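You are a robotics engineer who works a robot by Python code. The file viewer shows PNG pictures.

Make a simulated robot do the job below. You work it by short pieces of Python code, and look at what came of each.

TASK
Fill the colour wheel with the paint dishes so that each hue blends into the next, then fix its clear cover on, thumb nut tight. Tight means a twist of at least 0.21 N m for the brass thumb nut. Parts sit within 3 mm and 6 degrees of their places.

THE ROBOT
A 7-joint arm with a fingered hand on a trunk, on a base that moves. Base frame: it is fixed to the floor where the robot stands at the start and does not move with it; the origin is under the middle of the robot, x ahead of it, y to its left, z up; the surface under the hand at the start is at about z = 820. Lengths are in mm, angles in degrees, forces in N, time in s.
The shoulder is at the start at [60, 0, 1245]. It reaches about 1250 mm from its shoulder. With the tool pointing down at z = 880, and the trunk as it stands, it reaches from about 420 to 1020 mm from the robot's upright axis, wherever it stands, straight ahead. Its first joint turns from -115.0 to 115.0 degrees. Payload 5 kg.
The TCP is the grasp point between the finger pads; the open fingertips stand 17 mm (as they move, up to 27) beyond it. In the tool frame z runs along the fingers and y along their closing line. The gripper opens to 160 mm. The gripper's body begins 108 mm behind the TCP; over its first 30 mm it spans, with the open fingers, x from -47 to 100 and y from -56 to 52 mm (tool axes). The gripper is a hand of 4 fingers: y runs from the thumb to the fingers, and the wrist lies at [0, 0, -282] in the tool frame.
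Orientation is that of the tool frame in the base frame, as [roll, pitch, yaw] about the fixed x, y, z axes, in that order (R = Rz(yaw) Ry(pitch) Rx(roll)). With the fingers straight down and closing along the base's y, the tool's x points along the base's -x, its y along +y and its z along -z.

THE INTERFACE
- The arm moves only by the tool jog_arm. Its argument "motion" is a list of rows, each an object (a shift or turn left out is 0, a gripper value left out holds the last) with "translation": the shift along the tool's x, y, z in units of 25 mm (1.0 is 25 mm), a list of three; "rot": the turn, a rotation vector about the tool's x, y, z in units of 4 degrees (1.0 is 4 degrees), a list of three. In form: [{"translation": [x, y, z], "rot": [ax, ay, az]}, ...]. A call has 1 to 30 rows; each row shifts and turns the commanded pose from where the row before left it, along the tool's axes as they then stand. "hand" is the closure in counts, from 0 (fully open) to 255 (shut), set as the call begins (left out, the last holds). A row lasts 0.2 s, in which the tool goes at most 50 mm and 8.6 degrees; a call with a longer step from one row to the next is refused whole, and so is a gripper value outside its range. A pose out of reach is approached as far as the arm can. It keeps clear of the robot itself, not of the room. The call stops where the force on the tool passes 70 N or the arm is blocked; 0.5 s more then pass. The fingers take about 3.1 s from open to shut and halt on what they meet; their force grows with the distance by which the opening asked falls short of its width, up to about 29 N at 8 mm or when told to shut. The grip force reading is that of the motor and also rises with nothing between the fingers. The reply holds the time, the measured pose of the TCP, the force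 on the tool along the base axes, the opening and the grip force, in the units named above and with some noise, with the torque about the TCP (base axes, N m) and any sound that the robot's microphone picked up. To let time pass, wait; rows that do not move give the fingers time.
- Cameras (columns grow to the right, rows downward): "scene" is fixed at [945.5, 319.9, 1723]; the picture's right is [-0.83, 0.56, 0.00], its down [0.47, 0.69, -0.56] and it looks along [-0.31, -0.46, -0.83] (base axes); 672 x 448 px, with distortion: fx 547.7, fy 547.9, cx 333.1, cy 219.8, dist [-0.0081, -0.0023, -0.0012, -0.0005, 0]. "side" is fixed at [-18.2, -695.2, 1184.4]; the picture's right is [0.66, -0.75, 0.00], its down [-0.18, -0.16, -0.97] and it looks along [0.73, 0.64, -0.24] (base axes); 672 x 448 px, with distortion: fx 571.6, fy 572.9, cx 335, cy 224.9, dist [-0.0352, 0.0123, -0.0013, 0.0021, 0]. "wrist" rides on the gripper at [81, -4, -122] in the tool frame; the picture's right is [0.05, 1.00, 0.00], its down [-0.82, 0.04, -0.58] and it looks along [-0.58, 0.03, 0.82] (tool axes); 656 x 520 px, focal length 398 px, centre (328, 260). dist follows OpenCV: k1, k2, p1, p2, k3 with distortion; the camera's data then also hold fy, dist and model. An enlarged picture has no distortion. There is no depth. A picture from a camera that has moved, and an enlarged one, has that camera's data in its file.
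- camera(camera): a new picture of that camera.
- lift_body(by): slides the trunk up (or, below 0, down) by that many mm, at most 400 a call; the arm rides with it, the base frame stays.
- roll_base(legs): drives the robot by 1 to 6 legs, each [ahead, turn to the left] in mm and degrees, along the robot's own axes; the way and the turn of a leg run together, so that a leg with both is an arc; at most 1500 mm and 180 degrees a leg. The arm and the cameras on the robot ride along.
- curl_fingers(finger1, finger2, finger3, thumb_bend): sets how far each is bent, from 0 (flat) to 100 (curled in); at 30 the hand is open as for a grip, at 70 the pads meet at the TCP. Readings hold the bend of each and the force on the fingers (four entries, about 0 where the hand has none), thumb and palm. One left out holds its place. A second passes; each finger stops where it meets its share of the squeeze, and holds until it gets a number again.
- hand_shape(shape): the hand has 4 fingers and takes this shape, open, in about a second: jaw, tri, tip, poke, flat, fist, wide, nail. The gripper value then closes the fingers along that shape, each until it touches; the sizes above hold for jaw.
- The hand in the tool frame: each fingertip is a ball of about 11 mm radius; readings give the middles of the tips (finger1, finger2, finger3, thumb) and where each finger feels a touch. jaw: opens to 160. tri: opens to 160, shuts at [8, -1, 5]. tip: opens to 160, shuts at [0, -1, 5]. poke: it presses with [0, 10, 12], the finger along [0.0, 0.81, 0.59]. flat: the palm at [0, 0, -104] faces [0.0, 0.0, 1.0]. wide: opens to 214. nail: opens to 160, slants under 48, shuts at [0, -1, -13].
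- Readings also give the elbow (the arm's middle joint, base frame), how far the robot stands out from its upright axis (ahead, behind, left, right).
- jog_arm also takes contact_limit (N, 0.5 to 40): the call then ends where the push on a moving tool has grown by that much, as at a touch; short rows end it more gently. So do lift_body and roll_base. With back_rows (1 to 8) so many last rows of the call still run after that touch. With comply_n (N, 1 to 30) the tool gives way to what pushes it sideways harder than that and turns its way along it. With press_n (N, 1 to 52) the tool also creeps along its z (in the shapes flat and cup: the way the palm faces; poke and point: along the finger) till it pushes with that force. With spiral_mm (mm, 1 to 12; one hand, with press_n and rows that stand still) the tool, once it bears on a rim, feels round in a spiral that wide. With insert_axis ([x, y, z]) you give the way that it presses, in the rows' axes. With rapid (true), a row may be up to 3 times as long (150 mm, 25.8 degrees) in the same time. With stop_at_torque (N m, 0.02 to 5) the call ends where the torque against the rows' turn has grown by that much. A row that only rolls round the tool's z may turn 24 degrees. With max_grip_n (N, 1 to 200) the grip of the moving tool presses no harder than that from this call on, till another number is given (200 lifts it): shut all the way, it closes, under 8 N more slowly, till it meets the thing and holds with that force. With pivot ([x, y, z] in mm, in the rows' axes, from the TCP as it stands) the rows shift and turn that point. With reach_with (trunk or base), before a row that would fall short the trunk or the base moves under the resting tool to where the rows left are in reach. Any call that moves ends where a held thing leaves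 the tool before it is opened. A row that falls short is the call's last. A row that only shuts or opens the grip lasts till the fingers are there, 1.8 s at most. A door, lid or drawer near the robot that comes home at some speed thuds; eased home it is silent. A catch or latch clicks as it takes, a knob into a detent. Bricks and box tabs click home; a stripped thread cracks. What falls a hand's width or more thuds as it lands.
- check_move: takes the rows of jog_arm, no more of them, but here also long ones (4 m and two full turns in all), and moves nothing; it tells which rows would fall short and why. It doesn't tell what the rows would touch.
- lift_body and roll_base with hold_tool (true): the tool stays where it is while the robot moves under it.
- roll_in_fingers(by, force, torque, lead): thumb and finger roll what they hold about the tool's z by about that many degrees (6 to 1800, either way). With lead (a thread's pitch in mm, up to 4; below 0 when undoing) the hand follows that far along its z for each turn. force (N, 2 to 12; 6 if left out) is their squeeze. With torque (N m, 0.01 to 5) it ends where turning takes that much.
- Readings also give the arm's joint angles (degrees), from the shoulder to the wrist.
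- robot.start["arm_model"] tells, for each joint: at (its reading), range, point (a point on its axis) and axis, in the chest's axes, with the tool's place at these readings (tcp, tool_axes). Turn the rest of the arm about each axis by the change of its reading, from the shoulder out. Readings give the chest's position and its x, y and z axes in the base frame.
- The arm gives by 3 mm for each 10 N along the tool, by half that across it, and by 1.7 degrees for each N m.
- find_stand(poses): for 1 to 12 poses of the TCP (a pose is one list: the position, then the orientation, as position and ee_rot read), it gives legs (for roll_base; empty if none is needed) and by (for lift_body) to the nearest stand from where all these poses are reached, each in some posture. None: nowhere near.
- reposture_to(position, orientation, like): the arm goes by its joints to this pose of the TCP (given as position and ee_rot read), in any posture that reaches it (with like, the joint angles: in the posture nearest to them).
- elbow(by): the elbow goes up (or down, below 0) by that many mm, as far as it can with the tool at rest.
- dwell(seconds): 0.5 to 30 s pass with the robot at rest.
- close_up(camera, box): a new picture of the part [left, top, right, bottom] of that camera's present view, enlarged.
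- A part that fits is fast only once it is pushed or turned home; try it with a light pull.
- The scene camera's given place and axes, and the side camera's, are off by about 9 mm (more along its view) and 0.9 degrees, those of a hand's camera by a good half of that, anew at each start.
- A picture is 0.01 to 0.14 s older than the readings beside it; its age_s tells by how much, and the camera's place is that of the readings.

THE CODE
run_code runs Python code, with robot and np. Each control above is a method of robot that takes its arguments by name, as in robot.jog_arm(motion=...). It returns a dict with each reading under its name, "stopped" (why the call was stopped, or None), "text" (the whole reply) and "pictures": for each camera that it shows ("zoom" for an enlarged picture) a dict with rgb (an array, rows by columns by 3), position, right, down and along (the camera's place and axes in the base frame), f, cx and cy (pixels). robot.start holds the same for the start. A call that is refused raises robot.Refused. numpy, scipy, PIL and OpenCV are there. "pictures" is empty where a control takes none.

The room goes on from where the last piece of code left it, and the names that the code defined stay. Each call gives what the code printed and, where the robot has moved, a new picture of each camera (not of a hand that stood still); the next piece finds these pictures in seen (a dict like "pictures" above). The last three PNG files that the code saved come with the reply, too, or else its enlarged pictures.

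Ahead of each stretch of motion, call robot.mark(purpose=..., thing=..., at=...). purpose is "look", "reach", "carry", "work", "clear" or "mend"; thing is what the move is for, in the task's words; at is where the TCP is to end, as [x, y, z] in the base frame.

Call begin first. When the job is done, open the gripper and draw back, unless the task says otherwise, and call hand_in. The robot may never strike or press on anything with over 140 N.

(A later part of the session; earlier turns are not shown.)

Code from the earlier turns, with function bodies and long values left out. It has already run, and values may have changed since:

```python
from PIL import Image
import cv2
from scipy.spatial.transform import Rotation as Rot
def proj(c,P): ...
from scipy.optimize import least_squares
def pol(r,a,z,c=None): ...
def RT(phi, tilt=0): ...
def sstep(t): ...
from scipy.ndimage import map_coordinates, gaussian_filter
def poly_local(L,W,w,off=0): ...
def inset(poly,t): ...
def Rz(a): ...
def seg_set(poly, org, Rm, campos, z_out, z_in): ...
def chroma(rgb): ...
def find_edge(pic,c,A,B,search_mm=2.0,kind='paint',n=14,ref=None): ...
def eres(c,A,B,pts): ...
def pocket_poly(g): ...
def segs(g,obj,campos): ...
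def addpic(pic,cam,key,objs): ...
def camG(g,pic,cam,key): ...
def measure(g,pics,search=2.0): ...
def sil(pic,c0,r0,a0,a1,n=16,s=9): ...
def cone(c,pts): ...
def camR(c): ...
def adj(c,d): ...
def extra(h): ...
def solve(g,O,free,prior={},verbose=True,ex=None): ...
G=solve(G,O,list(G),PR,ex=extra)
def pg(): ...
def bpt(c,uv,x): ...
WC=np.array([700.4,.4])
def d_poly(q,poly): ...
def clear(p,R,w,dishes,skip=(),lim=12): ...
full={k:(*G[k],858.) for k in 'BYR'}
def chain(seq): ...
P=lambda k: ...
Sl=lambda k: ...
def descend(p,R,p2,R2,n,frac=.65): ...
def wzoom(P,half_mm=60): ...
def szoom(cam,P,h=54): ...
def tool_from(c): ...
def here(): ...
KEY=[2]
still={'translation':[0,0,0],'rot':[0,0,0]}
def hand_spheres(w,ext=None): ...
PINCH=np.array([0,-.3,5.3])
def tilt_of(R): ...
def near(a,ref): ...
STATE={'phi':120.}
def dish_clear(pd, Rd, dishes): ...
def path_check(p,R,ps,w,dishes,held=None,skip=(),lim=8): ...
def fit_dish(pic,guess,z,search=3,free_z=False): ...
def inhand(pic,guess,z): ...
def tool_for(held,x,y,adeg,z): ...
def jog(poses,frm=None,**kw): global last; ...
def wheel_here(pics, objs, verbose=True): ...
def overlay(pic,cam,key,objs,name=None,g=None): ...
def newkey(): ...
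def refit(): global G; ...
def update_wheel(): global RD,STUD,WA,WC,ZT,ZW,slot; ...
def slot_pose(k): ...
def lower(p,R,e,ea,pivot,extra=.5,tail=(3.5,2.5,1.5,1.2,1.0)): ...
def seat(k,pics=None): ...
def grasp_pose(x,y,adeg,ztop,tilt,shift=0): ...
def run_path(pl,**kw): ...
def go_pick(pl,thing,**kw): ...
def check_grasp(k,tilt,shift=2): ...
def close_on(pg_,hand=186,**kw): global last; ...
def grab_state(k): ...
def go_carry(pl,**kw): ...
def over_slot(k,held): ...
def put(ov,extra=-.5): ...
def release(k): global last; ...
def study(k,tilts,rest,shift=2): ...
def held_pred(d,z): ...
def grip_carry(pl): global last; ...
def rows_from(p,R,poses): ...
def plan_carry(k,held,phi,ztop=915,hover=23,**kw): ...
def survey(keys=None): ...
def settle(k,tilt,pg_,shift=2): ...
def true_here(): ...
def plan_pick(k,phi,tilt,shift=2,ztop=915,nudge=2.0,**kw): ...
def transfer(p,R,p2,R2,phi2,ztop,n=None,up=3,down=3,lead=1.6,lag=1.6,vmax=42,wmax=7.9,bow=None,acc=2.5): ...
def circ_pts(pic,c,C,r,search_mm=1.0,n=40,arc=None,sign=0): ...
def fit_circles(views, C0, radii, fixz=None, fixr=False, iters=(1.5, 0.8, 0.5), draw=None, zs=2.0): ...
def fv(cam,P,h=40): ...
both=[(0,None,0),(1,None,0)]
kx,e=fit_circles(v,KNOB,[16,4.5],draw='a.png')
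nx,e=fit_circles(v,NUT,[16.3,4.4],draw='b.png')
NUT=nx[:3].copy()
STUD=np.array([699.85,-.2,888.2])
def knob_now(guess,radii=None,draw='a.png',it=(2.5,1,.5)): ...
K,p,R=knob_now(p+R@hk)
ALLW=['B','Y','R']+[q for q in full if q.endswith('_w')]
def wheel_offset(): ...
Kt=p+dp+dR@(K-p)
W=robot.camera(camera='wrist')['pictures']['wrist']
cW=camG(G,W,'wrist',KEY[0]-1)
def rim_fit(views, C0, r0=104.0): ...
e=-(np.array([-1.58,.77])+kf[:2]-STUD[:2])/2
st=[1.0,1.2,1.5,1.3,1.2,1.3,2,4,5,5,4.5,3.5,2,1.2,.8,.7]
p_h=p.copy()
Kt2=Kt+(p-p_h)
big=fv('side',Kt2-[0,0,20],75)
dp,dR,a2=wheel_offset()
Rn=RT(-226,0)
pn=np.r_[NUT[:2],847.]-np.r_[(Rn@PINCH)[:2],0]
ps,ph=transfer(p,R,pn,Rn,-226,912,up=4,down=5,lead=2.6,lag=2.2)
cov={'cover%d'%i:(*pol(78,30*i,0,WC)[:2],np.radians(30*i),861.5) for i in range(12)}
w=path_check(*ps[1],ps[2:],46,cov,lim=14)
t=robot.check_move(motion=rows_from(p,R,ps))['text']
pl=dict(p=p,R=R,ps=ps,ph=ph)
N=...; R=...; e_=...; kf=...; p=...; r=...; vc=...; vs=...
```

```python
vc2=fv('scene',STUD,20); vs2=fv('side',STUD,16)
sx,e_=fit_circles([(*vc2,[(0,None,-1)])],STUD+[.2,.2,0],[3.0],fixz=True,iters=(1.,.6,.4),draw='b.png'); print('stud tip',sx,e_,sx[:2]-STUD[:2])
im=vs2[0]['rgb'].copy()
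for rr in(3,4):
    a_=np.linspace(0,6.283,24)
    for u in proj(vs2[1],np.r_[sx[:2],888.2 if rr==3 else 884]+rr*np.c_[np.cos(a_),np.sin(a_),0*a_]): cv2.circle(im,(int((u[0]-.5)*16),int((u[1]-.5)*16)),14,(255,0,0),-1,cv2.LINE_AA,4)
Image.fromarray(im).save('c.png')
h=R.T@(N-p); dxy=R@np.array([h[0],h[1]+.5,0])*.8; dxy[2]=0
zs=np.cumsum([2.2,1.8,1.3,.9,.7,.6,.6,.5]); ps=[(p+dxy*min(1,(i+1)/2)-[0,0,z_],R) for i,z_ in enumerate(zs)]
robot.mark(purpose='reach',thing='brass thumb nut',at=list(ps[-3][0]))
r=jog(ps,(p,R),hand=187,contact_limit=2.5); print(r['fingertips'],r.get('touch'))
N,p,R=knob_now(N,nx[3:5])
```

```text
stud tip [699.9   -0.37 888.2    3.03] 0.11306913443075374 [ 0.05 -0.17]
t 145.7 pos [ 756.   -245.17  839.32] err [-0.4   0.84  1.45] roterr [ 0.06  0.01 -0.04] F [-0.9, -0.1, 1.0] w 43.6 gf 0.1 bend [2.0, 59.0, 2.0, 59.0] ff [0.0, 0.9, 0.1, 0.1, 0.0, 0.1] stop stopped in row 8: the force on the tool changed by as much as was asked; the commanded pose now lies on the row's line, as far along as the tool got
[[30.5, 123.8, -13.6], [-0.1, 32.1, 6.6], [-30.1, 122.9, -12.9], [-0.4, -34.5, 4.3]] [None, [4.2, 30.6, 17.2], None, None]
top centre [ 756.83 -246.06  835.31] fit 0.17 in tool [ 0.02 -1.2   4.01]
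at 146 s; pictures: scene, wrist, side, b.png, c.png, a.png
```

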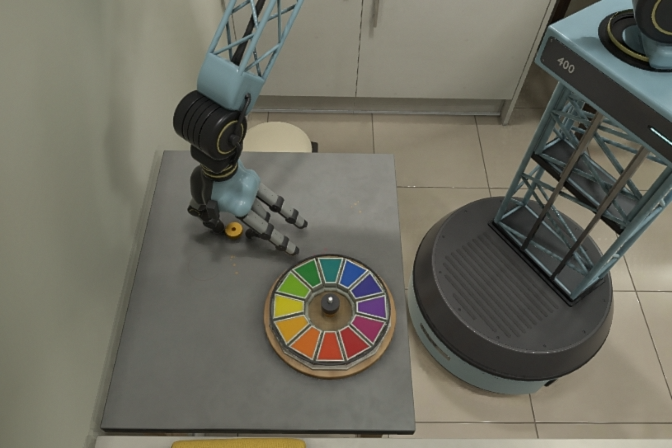

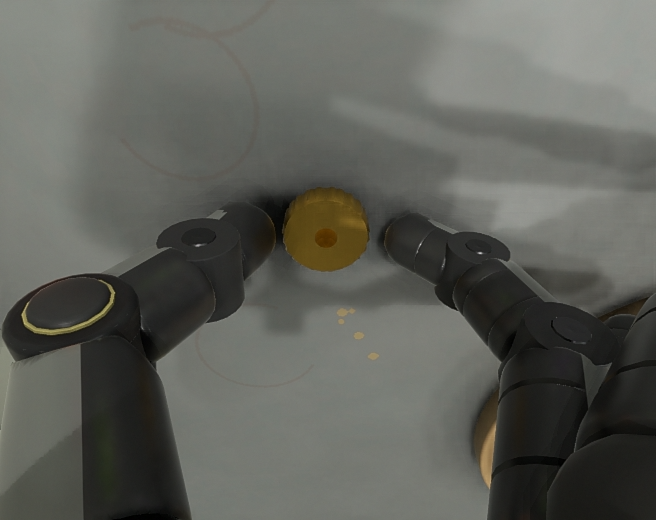

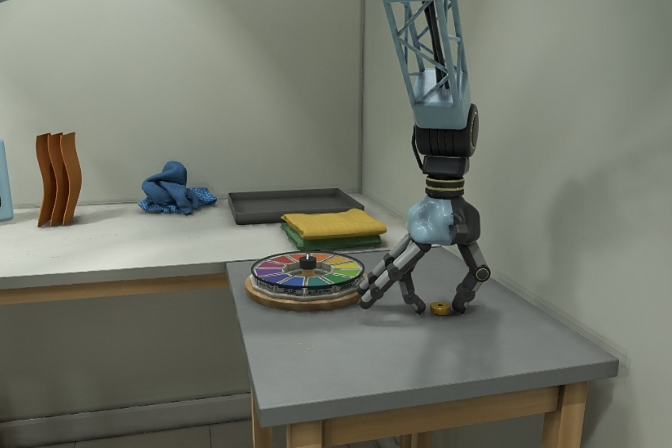

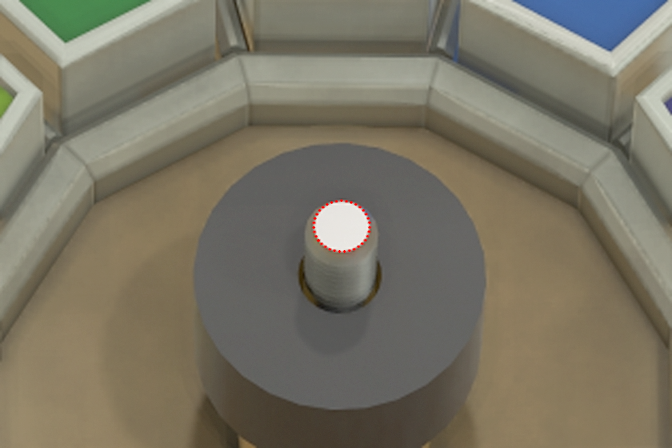

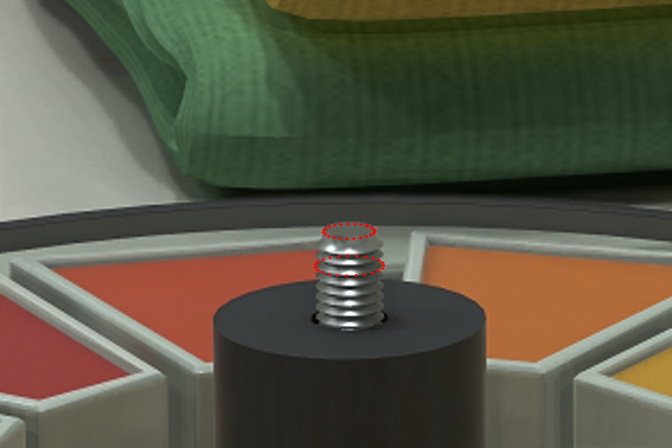

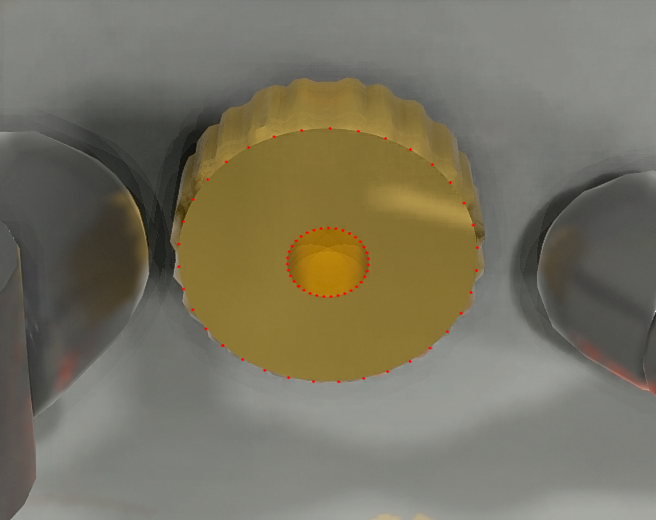

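```python
STUD=np.array([699.9,-.35,888.2])
robot.mark(purpose='reach',thing='brass thumb nut',at=list(p))
r=robot.jog_arm(motion=[still]*4,hand=255,max_grip_n=9); last=r; print({k:r.get(k) for k in('time_s','wrist_force','ft_torque','width','finger_force','bend','finger forces','fingertips','touch','stopped')})
N,p,R=knob_now(N,nx[3:5]); b=szoom('side',NUT,28); Image.fromarray(b['rgb']).save('b.png')
```

```text
{'time_s': 147.5, 'wrist_force': [0.6, -0.1, 0.7], 'ft_torque': [0.0, 0.02, -0.02], 'width': 28.9, 'finger_force': 8.8, 'bend': [16.0, 64.0, 17.0, 63.0], 'finger forces': [0.0, 7.3, 0.1, 0.1, 8.3, 0.0], 'fingertips': [[29.9, 108.2, -2.6], [-0.3, 23.3, 5.8], [-29.9, 107.9, -1.4], [0.1, -25.9, 3.9]], 'touch': [None, [0.6, 16.4, 5.3], None, [0.2, -16.7, 4.8]], 'stopped': None}
top centre [ 755.55 -245.11  835.42] fit 0.19 in tool [0.28 0.51 3.68]
at 147 s; pictures: scene, wrist, side, a.png, b.png
```

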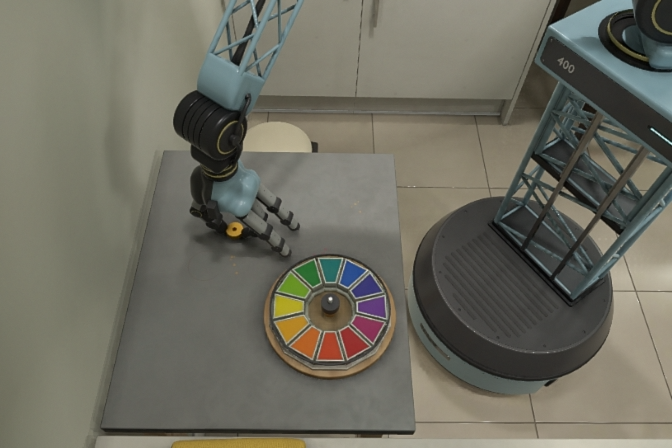

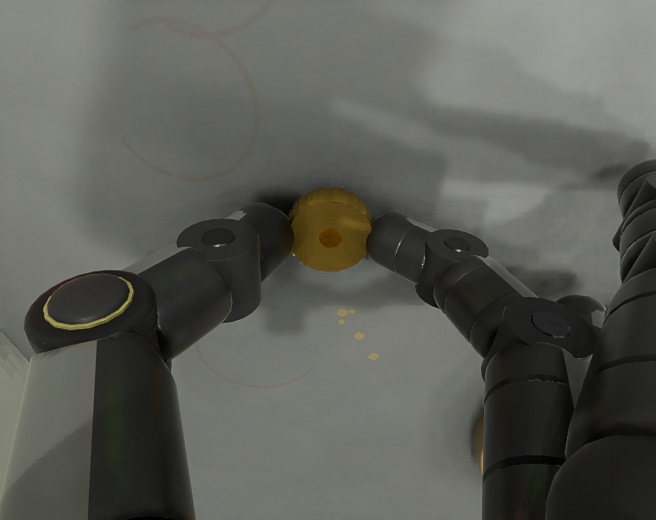

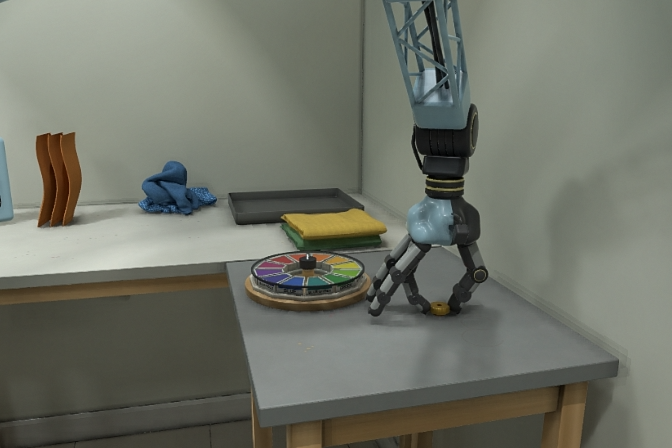

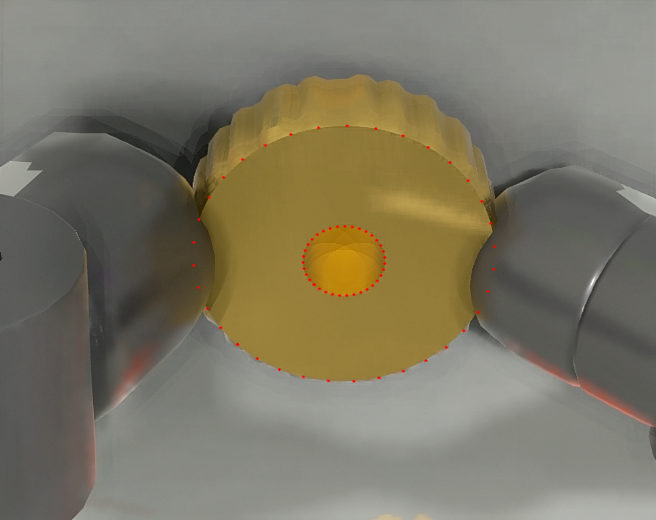

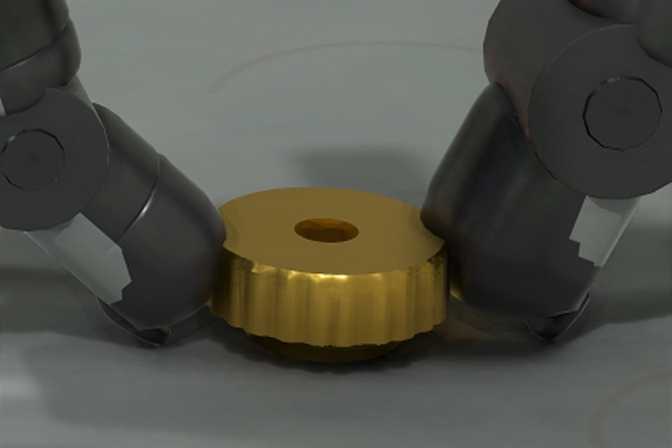

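```python
hn=R.T@(N-p); Rn=R.copy()
p2=np.r_[STUD[:2],STUD[2]+15+5]-Rn@hn
ps,ph=transfer(p,R,p2,Rn,-226,p2[2]+10-5.3,up=8,down=4,lead=4.0,lag=1.0,vmax=34,acc=3)
w=path_check(*ps[0],ps[1:],29,cov,lim=14); print(len(ps),w)
t=robot.check_move(motion=rows_from(p,R,ps))['text']; print(t)
robot.mark(purpose='carry',thing='brass thumb nut',at=list(p2-[0,0,6]))
r=jog(ps,(p,R)); print(r['fingertips'],r.get('touch'),r['ft_torque'],r['joint angles'])
p,R=here(); N,p,R=knob_now(p+R@hn,nx[3:5])
dp,dR,a2=wheel_offset(); Nt=p+dp+dR@(N-p); print('wrist: nut top - stud',Nt-STUD)
def nut_fixed(Nt,draw='b.png'):
    vs=fv('side',Nt-[0,0,10],22); vc=fv('scene',Nt-[0,0,10],25)
    nf,e=fit_circles([(*vs,both),(*vc,both)],Nt,nx[3:5],fixr=True,iters=(1.2,.7,.5),draw=draw); print('fixed: nut top - stud',nf[:3]-STUD,round(e,2)); return nf[:3]
Nf=nut_fixed(Nt)
```

```text
16 {'nut': (-0.6, 'thumb', 0), 'table': (10.1, 'ext30', 0)}
every row is in reach
fingertips at the last pose, as now bent (base frame): [[603.0, 56.0, 914.0], [683.0, 17.0, 907.0], [647.0, 97.0, 914.0], [717.0, -19.0, 909.0]]
t 150.9 pos [698.05  -2.15 913.11] err [-2.38 -1.63  1.23] roterr [-0.03  0.07 -0.02] F [0.4, 0.2, -1.1] w 28.4 gf 9.2 bend [27.0, 64.0, 24.0, 63.0] ff [0.0, 7.4, 0.1, 0.0, 7.7, 0.1] stop None
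[[30.0, 94.5, 3.9], [0.3, 23.1, 5.2], [-29.6, 97.8, 3.8], [0.0, -26.5, 4.5]] [None, [2.6, 15.7, 5.6], None, [0.8, -15.3, 3.3]] [0.02, 0.01, -0.01] [32.3, 53.7, 43.3, 107.3, 125.0, -42.3, 89.5]
top centre [697.62  -2.01 909.06] fit 0.17 in tool [0.22 0.42 4.05]
n 34 rms 0.72 med 0.4
wrist: nut top - stud [-1.53 -0.5  21.48]
fixed: nut top - stud [-1.81 -0.51 21.28] 0.21
at 151 s; pictures: scene, wrist, side, a.png, b.png
```

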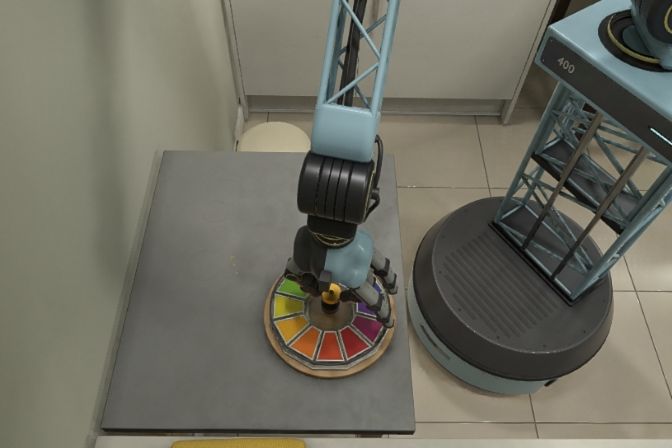

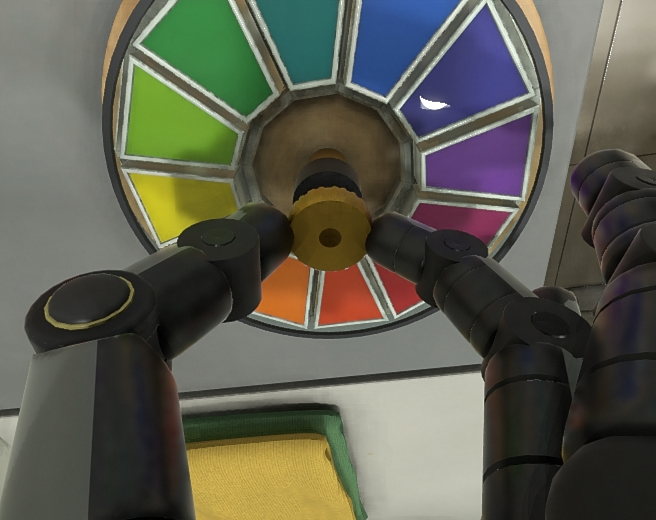

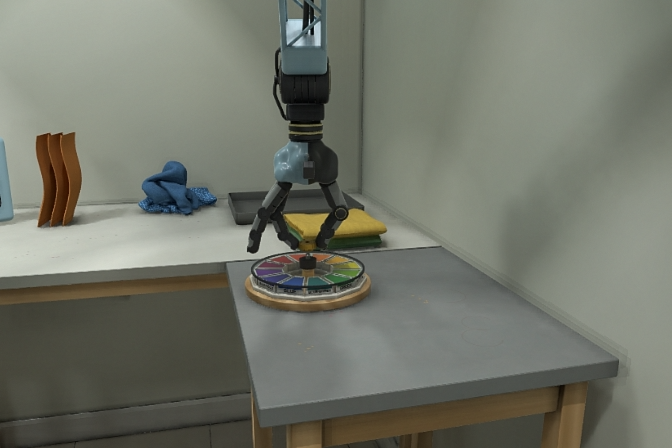

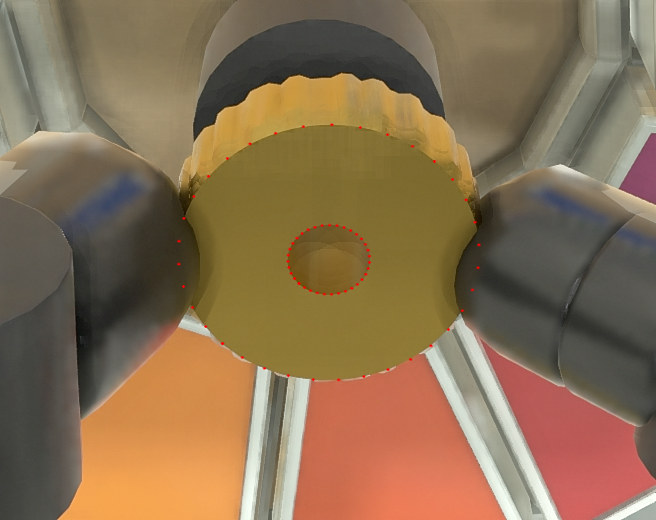

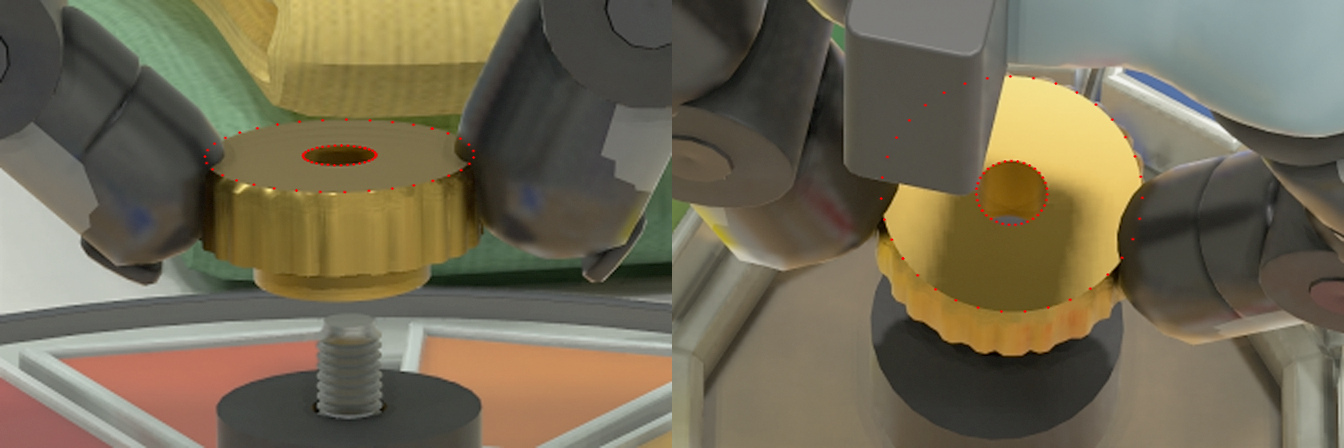

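```python
e=-((Nt+Nf)/2-STUD)[:2]
ps=[(p+np.r_[e*f,-z_],R) for f,z_ in((.5,2),(.9,3.8),(.9,4.7))]
robot.mark(purpose='carry',thing='brass thumb nut',at=list(ps[-1][0]))
r=jog(ps,(p,R))
def nut_all(prevN,prevp):
    p,R=here(); N,p,R=knob_now(p+R@hn,nx[3:5]); dp,dR,a2=wheel_offset(); Nt=p+dp+dR@(N-p); print('wrist: nut top - stud',Nt-STUD); Nf=nut_fixed(Nt); return p,R,N,Nt,Nf
p,R,N,Nt,Nf=nut_all(N,p)
```

```text
t 151.9 pos [699.98  -1.93 908.64] err [ 0.43 -0.24  0.23] roterr [0.04 0.01 0.15] F [0.9, 0.1, -1.2] w 28.4 gf 9.3 bend [27.0, 64.0, 24.0, 63.0] ff [0.0, 7.2, 0.0, 0.0, 7.7, 0.1] stop None
top centre [699.53  -1.81 904.64] fit 0.17 in tool [0.25 0.41 3.99]
n 35 rms 0.69 med 0.35
wrist: nut top - stud [-0.07 -0.96 16.96]
fixed: nut top - stud [-0.44 -1.1  16.83] 0.22
at 152 s; pictures: scene, wrist, side, a.png, b.png
```

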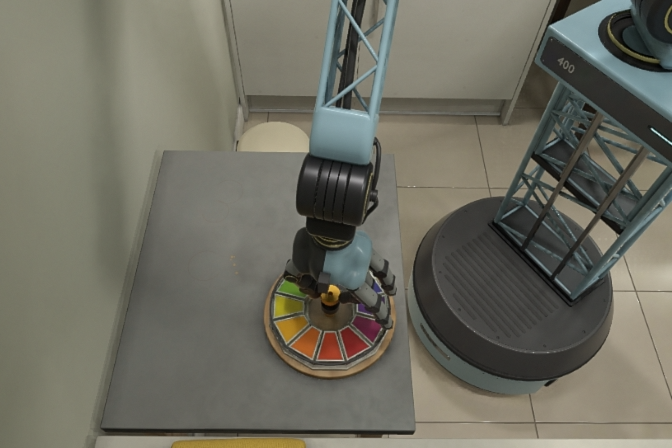

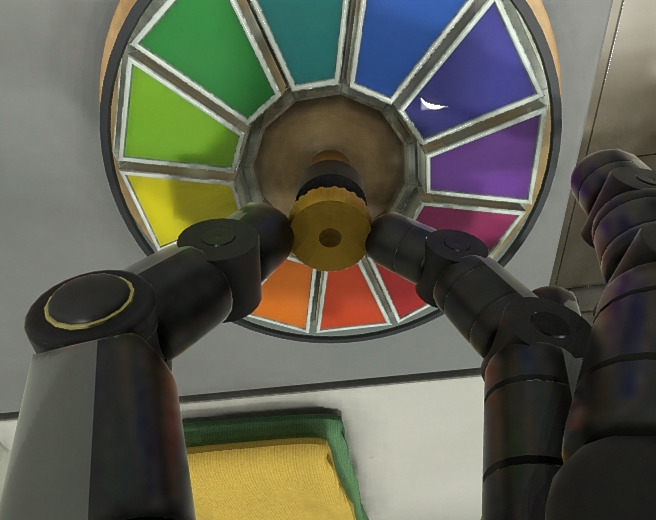

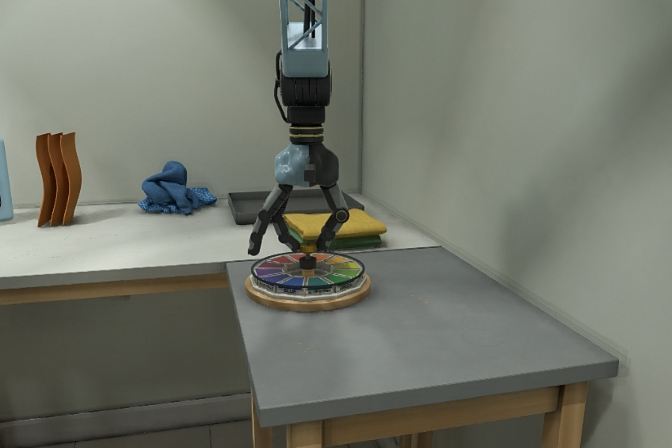

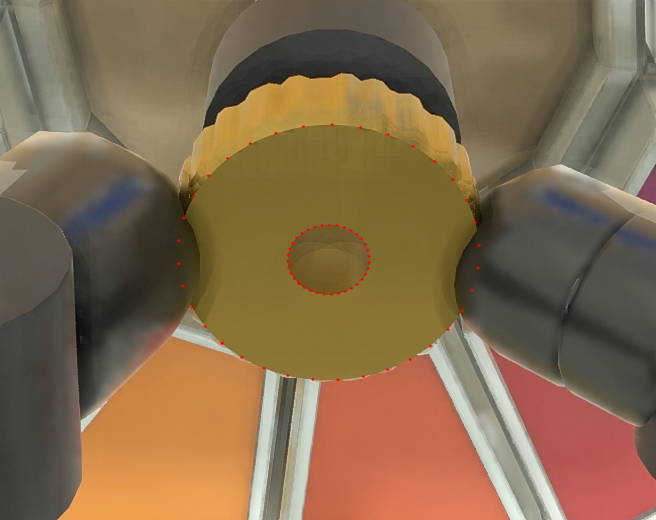

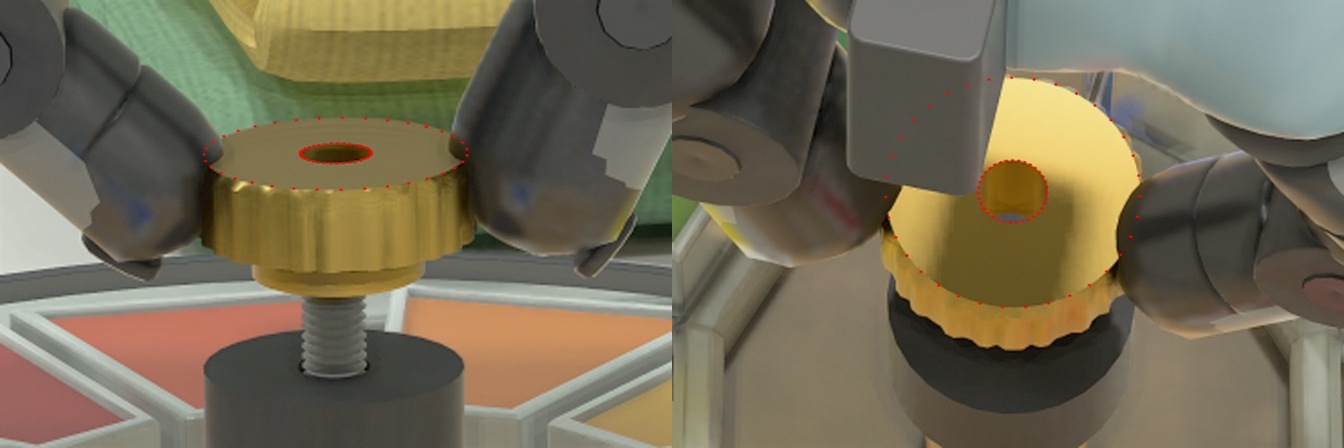

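```python
e=-((Nt+Nf)/2-STUD)[:2]
st=[.3,.7,.8,.8,.8,.8,.9,1,1,1,1,1,1]
ps=[(p+np.r_[e*min(1,(i+1)/1.5),-z_],R) for i,z_ in enumerate(np.cumsum(st))]
robot.mark(purpose='carry',thing='brass thumb nut',at=list(ps[4][0]))
r=jog(ps,(p,R),contact_limit=2.5); print(r['text'])
p,R,N,Nt,Nf=nut_all(N,p)
```

```text
t 154.7 pos [700.33  -0.48 902.68] err [0.09 0.42 5.14] roterr [ 0.03 -0.01 -0.12] F [-0.6, 0.3, 0.5] w 28.0 gf 8.8 bend [27.0, 64.0, 24.0, 63.0] ff [0.1, 8.1, 0.0, 0.0, 7.5, 0.0] stop stopped in row 12: the force on the tool changed by as much as was asked; the commanded pose now lies on the row's line, as far along as the tool got
time_s: 154.7
position: [702.0, 0.5, 900.3]
ee_rot: [-179.9, 0.3, -136.2]
wrist_force: [-0.6, 0.3, 0.5]
ft_torque: [0.01, 0.04, 0.02]
width: 28.0
finger_force: 8.8
shape: tip
bend: [27.0, 64.0, 24.0, 63.0]
finger forces: [0.1, 8.1, 0.0, 0.0, 7.5, 0.0]
fingertips: [[30.0, 94.5, 3.9], [-0.1, 24.0, 6.1], [-29.6, 97.8, 3.8], [-0.1, -26.0, 4.2]]
touch: [-, [1.3, 17.2, 5.8], -, [0.0, -16.3, 3.5]]
joint angles: [31.6, 54.8, 42.5, 106.8, 124.2, -41.7, 89.8]
elbow: [438.5, -197.2, 1510.9]
joints allow a turn about the tool's z of: [110.0, -270.0]
trunk travel left (down, up): [-602.0, 388.0]
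robot x, y, heading: [2.2, -1.5, 0.0]
stands out: [769.0, 310.0, 350.0, 350.0]
chest position: [-1.0, -0.3, 1246.3]
chest axes: [[1.0, 0.0, 0.0], [0.0, 1.0, 0.0], [0.0, 0.0, 1.0]]
stopped in row 12: the force on the tool changed by as much as was asked; the commanded pose now lies on the row's line, as far along as the tool got
top centre [699.63  -0.15 898.75] fit 0.15 in tool [0.28 0.74 3.92]
n 36 rms 0.7 med 0.37
wrist: nut top - stud [0.4  0.22 9.3 ]
fixed: nut top - stud [0.05 0.08 9.24] 0.16
at 155 s; pictures: scene, wrist, side, a.png, b.png
```

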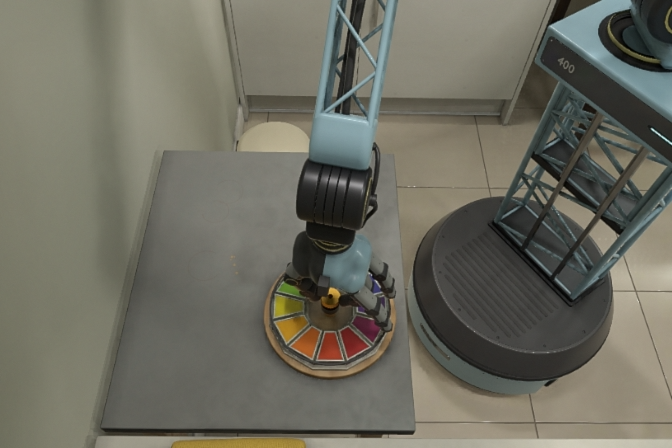

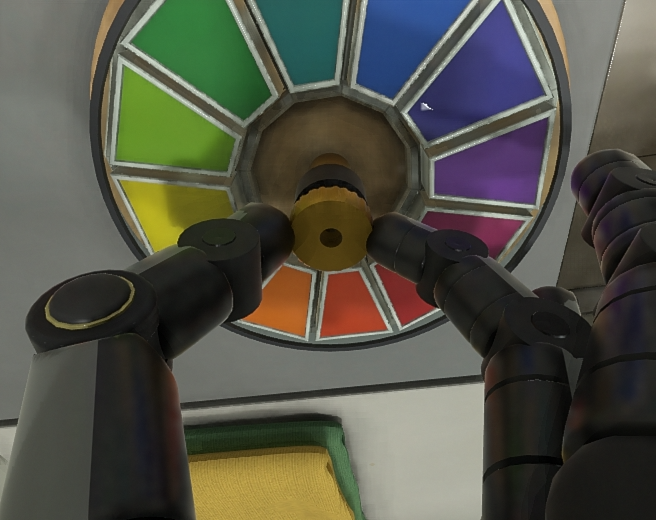

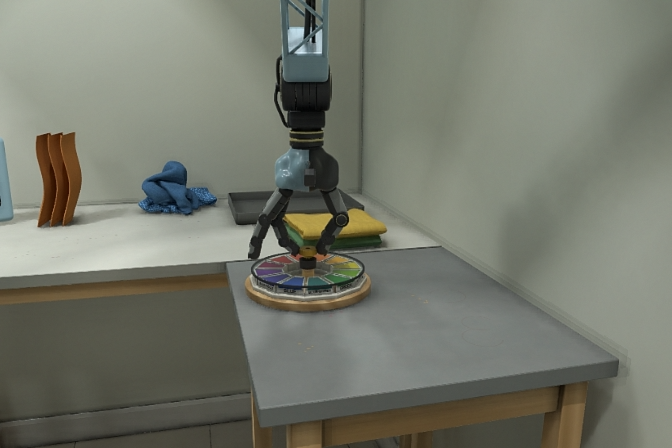

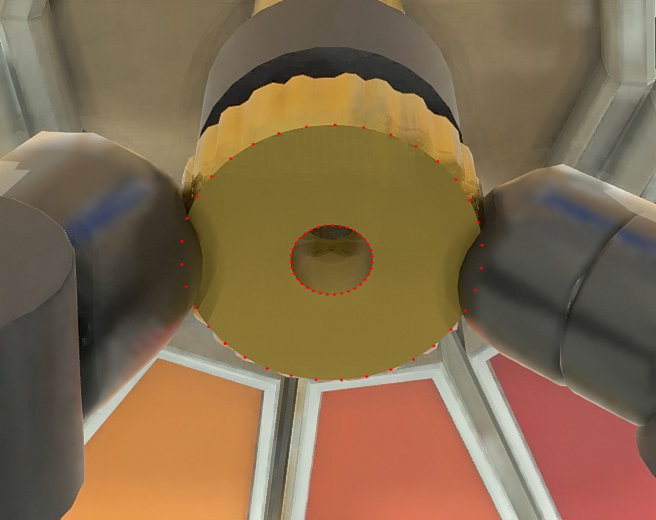

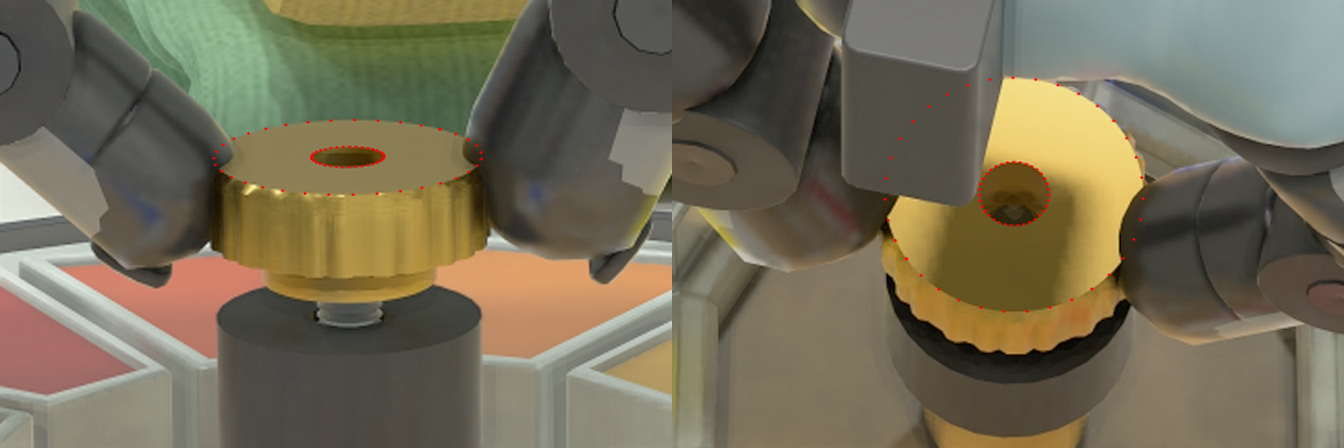

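```python
robot.mark(purpose='work',thing='brass thumb nut',at=list(p-[0,0,1.25]))
r=robot.roll_in_fingers(by=360,force=6,torque=0.15,lead=1.25); last=r; print(r['text'])
def nut_look(zguess):
    Nf=nut_fixed(np.r_[STUD[:2],zguess]); p,R=here()
    a=wzoom(Nf,35); x,e=fit_circles([(a,adj(a,G['wrist']),both)],Nf,nx[3:5],fixr=True,iters=(2.5,1,.5),draw='a.png'); print('in tool',R.T@(x[:3]-p),round(e,2)); return Nf,p,R,R.T@(x[:3]-p)
Nf,p,R,h=nut_look(896.6)
```

```text
time_s: 183.7
position: [700.2, 0.3, 899.3]
ee_rot: [-179.7, 0.5, -136.7]
wrist_force: [-0.2, -0.3, 0.7]
mean force: [-0.09, -0.33, 0.03]
ft_torque: [0.01, -0.02, 0.0]
width: 38.0
finger_force: 0.1
shape: tip
bend: [3.0, 60.0, 2.0, 60.0]
finger forces: [0.0, 0.0, 0.0, 0.0, 0.1, 0.1]
fingertips: [[30.3, 122.1, -12.3], [-0.1, 29.2, 6.9], [-29.5, 124.1, -14.7], [0.1, -31.6, 3.6]]
joint angles: [29.8, 53.4, 39.5, 107.1, 126.8, -39.4, 88.6]
elbow: [438.0, -184.7, 1514.9]
trunk travel left (down, up): [-602.0, 388.0]
robot x, y, heading: [2.2, -1.5, 0.0]
stands out: [769.0, 310.0, 350.0, 350.0]
chest position: [-0.9, -0.3, 1246.4]
chest axes: [[1.0, 0.0, -0.0001], [0.0, 1.0, 0.0], [0.0001, 0.0, 1.0]]
fingers rolled: 360.0
strokes: 4
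fixed: nut top - stud [0.04 0.08 8.04] 0.13
in tool [-0.97  0.82  3.67] 0.15
at 184 s; pictures: scene, wrist, side, b.png, a.png
```

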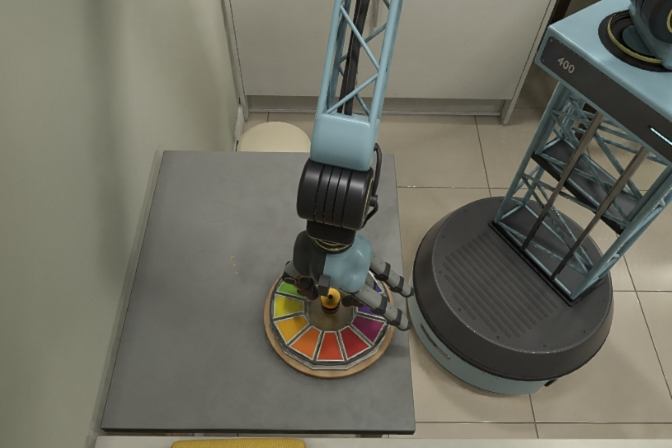

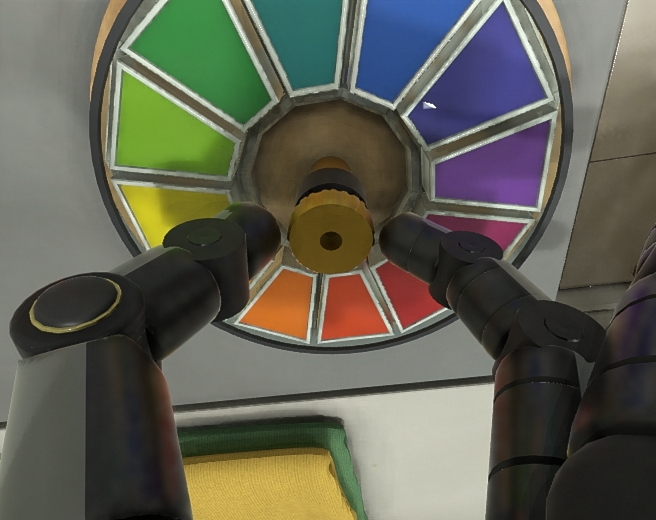

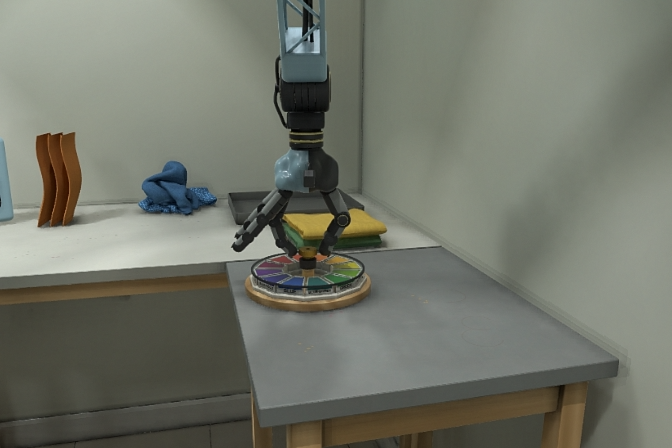

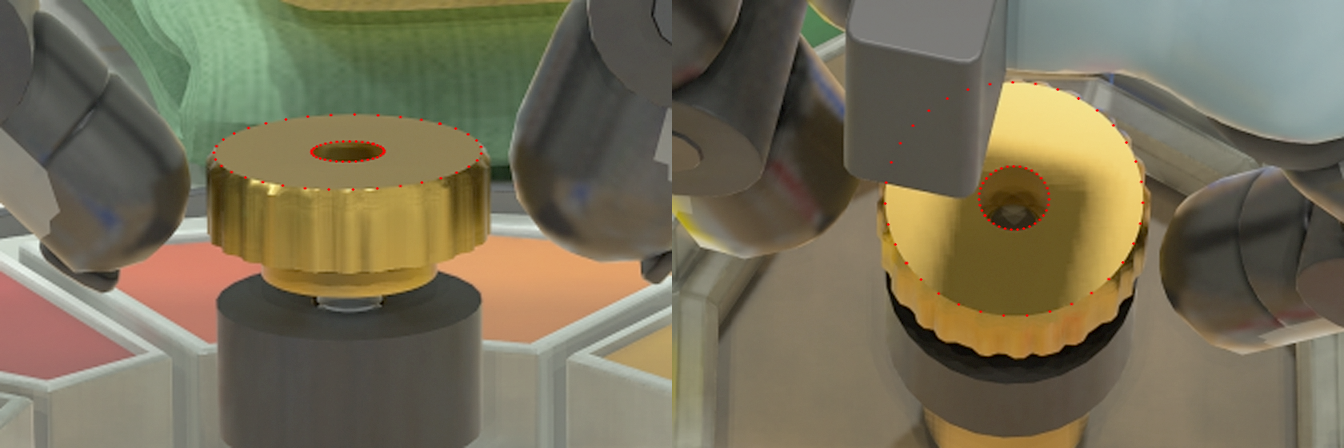

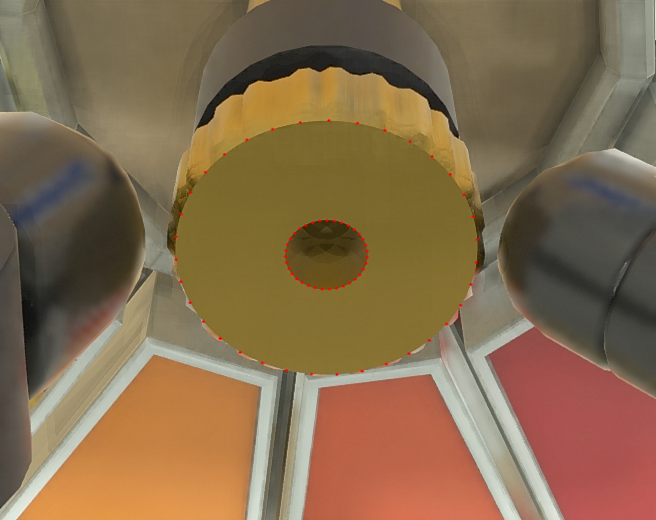

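```python
d_=R@np.array([h[0],h[1]-.3,3.3])
robot.mark(purpose='work',thing='brass thumb nut',at=list(p+d_-[0,0,4]))
jog([(p+d_*.6,R),(p+d_,R)],(p,R))
r=robot.roll_in_fingers(by=1440,force=8,torque=0.30,lead=1.25); last=r; print(r['text'])
Nf,p,R,h=nut_look(892.5)
```

```text
t 184.4 pos [701.36  -0.16 896.09] err [ 1.5   1.03 -0.33] roterr [-0.01  0.01 -0.01] F [-0.2, -0.1, 0.1] w 38.0 gf 0.1 bend [3.0, 60.0, 2.0, 60.0] ff [0.0, 0.1, 0.2, 0.1, 0.0, 0.0] stop None
time_s: 247.6
position: [698.7, 0.0, 892.7]
ee_rot: [179.6, 0.4, 131.9]
wrist_force: [0.7, 0.2, -0.5]
mean force: [0.15, -0.49, -0.31]
ft_torque: [0.03, 0.01, 0.02]
width: 35.1
finger_force: 0.0
shape: tip
bend: [2.0, 61.0, 2.0, 61.0]
finger forces: [0.0, 0.0, 0.0, 0.1, 0.0, 0.0]
fingertips: [[30.2, 124.3, -14.8], [-0.6, 27.5, 6.9], [-29.5, 124.1, -14.7], [0.2, -30.7, 3.9]]
joint angles: [13.6, 47.3, 17.7, 107.1, 152.8, -29.2, 160.7]
elbow: [446.2, -78.4, 1557.7]
trunk travel left (down, up): [-601.0, 389.0]
robot x, y, heading: [2.2, -1.5, 0.0]
stands out: [830.0, 310.0, 350.0, 350.0]
chest position: [0.1, 0.3, 1247.0]
chest axes: [[1.0, 0.0, -0.0001], [0.0, 1.0, 0.0], [0.0001, 0.0, 1.0]]
fingers rolled: 990.0
strokes: 7
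fixed: nut top - stud [-1.62  0.17  4.53] 0.69
in tool [-1.94  0.72  1.14] 0.1
at 248 s; pictures: scene, wrist, side, b.png, a.png
```

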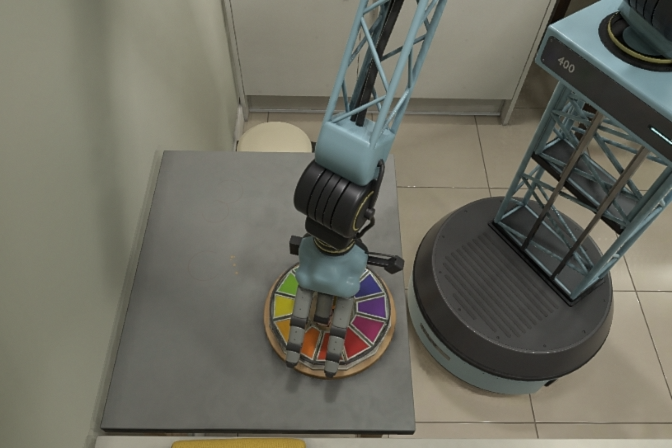

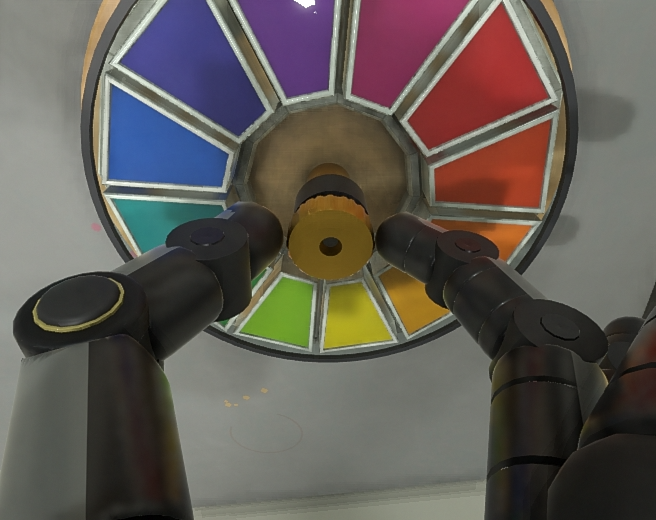

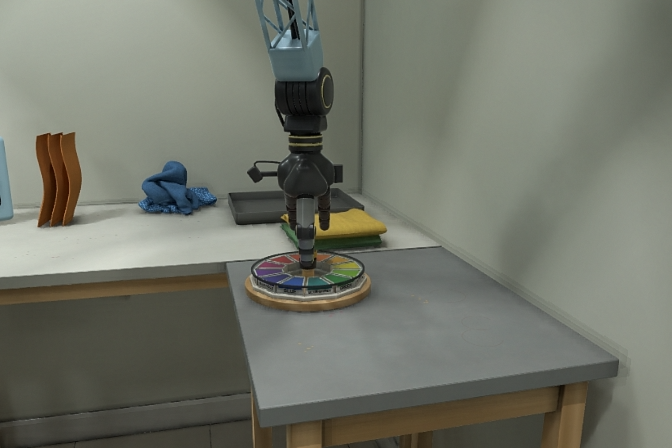

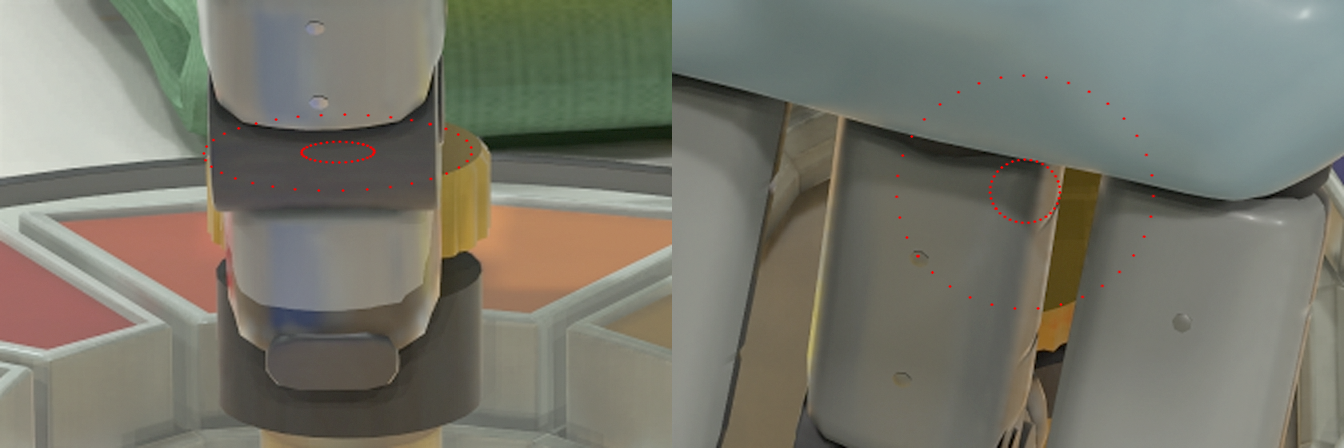

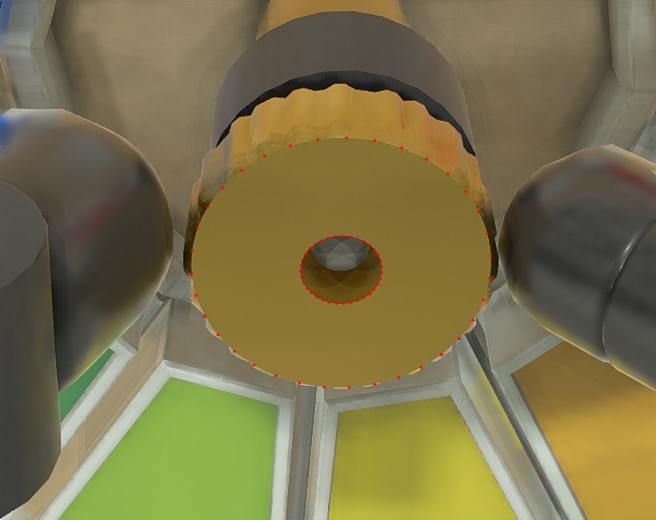

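```python
print({k:v for k,v in r.items() if k not in('pictures','text')})
STATE['phi']=-318
def nut_wrist():
    p,R=here(); a=wzoom(np.r_[STUD[:2],892.5],35); x,e=fit_circles([(a,adj(a,G['wrist']),both)],np.r_[STUD[:2],892.5],nx[3:5],fixr=True,iters=(2.5,1,.5),draw='a.png')
    dp,dR,a2=wheel_offset(); Nt=p+dp+dR@(x[:3]-p); print('nut top - stud',Nt-STUD,'in tool',R.T@(x[:3]-p),'dp',dp,np.degrees(Rot.from_matrix(dR).as_rotvec())); return p,R,R.T@(x[:3]-p),Nt
p,R,h,Nt=nut_wrist()
survey(['B','G_w','YG_w','V_w'])
b=szoom('side',np.r_[WC,880],25); Image.fromarray(b['rgb']).save('b.png')
```

```text
{'stopped': None, 'time_s': 247.6, 'position': [698.7, 0.0, 892.7], 'ee_rot': [179.6, 0.4, 131.9], 'wrist_force': [0.7, 0.2, -0.5], 'mean force': [0.15, -0.49, -0.31], 'ft_torque': [0.03, 0.01, 0.02], 'width': 35.1, 'finger_force': 0.0, 'shape': 'tip', 'bend': [2.0, 61.0, 2.0, 61.0], 'finger forces': [0.0, 0.0, 0.0, 0.1, 0.0, 0.0], 'fingertips': [[30.2, 124.3, -14.8], [-0.6, 27.5, 6.9], [-29.5, 124.1, -14.7], [0.2, -30.7, 3.9]], 'joint angles': [13.6, 47.3, 17.7, 107.1, 152.8, -29.2, 160.7], 'elbow': [446.2, -78.4, 1557.7], 'trunk travel left (down, up)': [-601.0, 389.0], 'robot x, y, heading': [2.2, -1.5, 0.0], 'stands out': [830.0, 310.0, 350.0, 350.0], 'chest position': [0.1, 0.3, 1247.0], 'chest axes': [[1.0, 0.0, -0.0001], [0.0, 1.0, 0.0], [0.0001, 0.0, 1.0]], 'fingers rolled': 990.0, 'strokes': 7}
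n 37 rms 0.99 med 0.37
nut top - stud [0.27 0.03 4.69] in tool [-1.93  0.73  1.12] dp [ 0.15 -0.18  0.48] [-0.03  0.06  0.01]
B 3 [-0.02 -0.35] -0.2 [0.09]
G_w 2 [-0.09 -0.91] -0.3 [-0.03]
YG_w 6 [0.   0.13] -0.1 [-0.18]
V_w 6 [0.02 0.22] 0.1 [-0.15]
at 248 s; pictures: a.png, b.png
```

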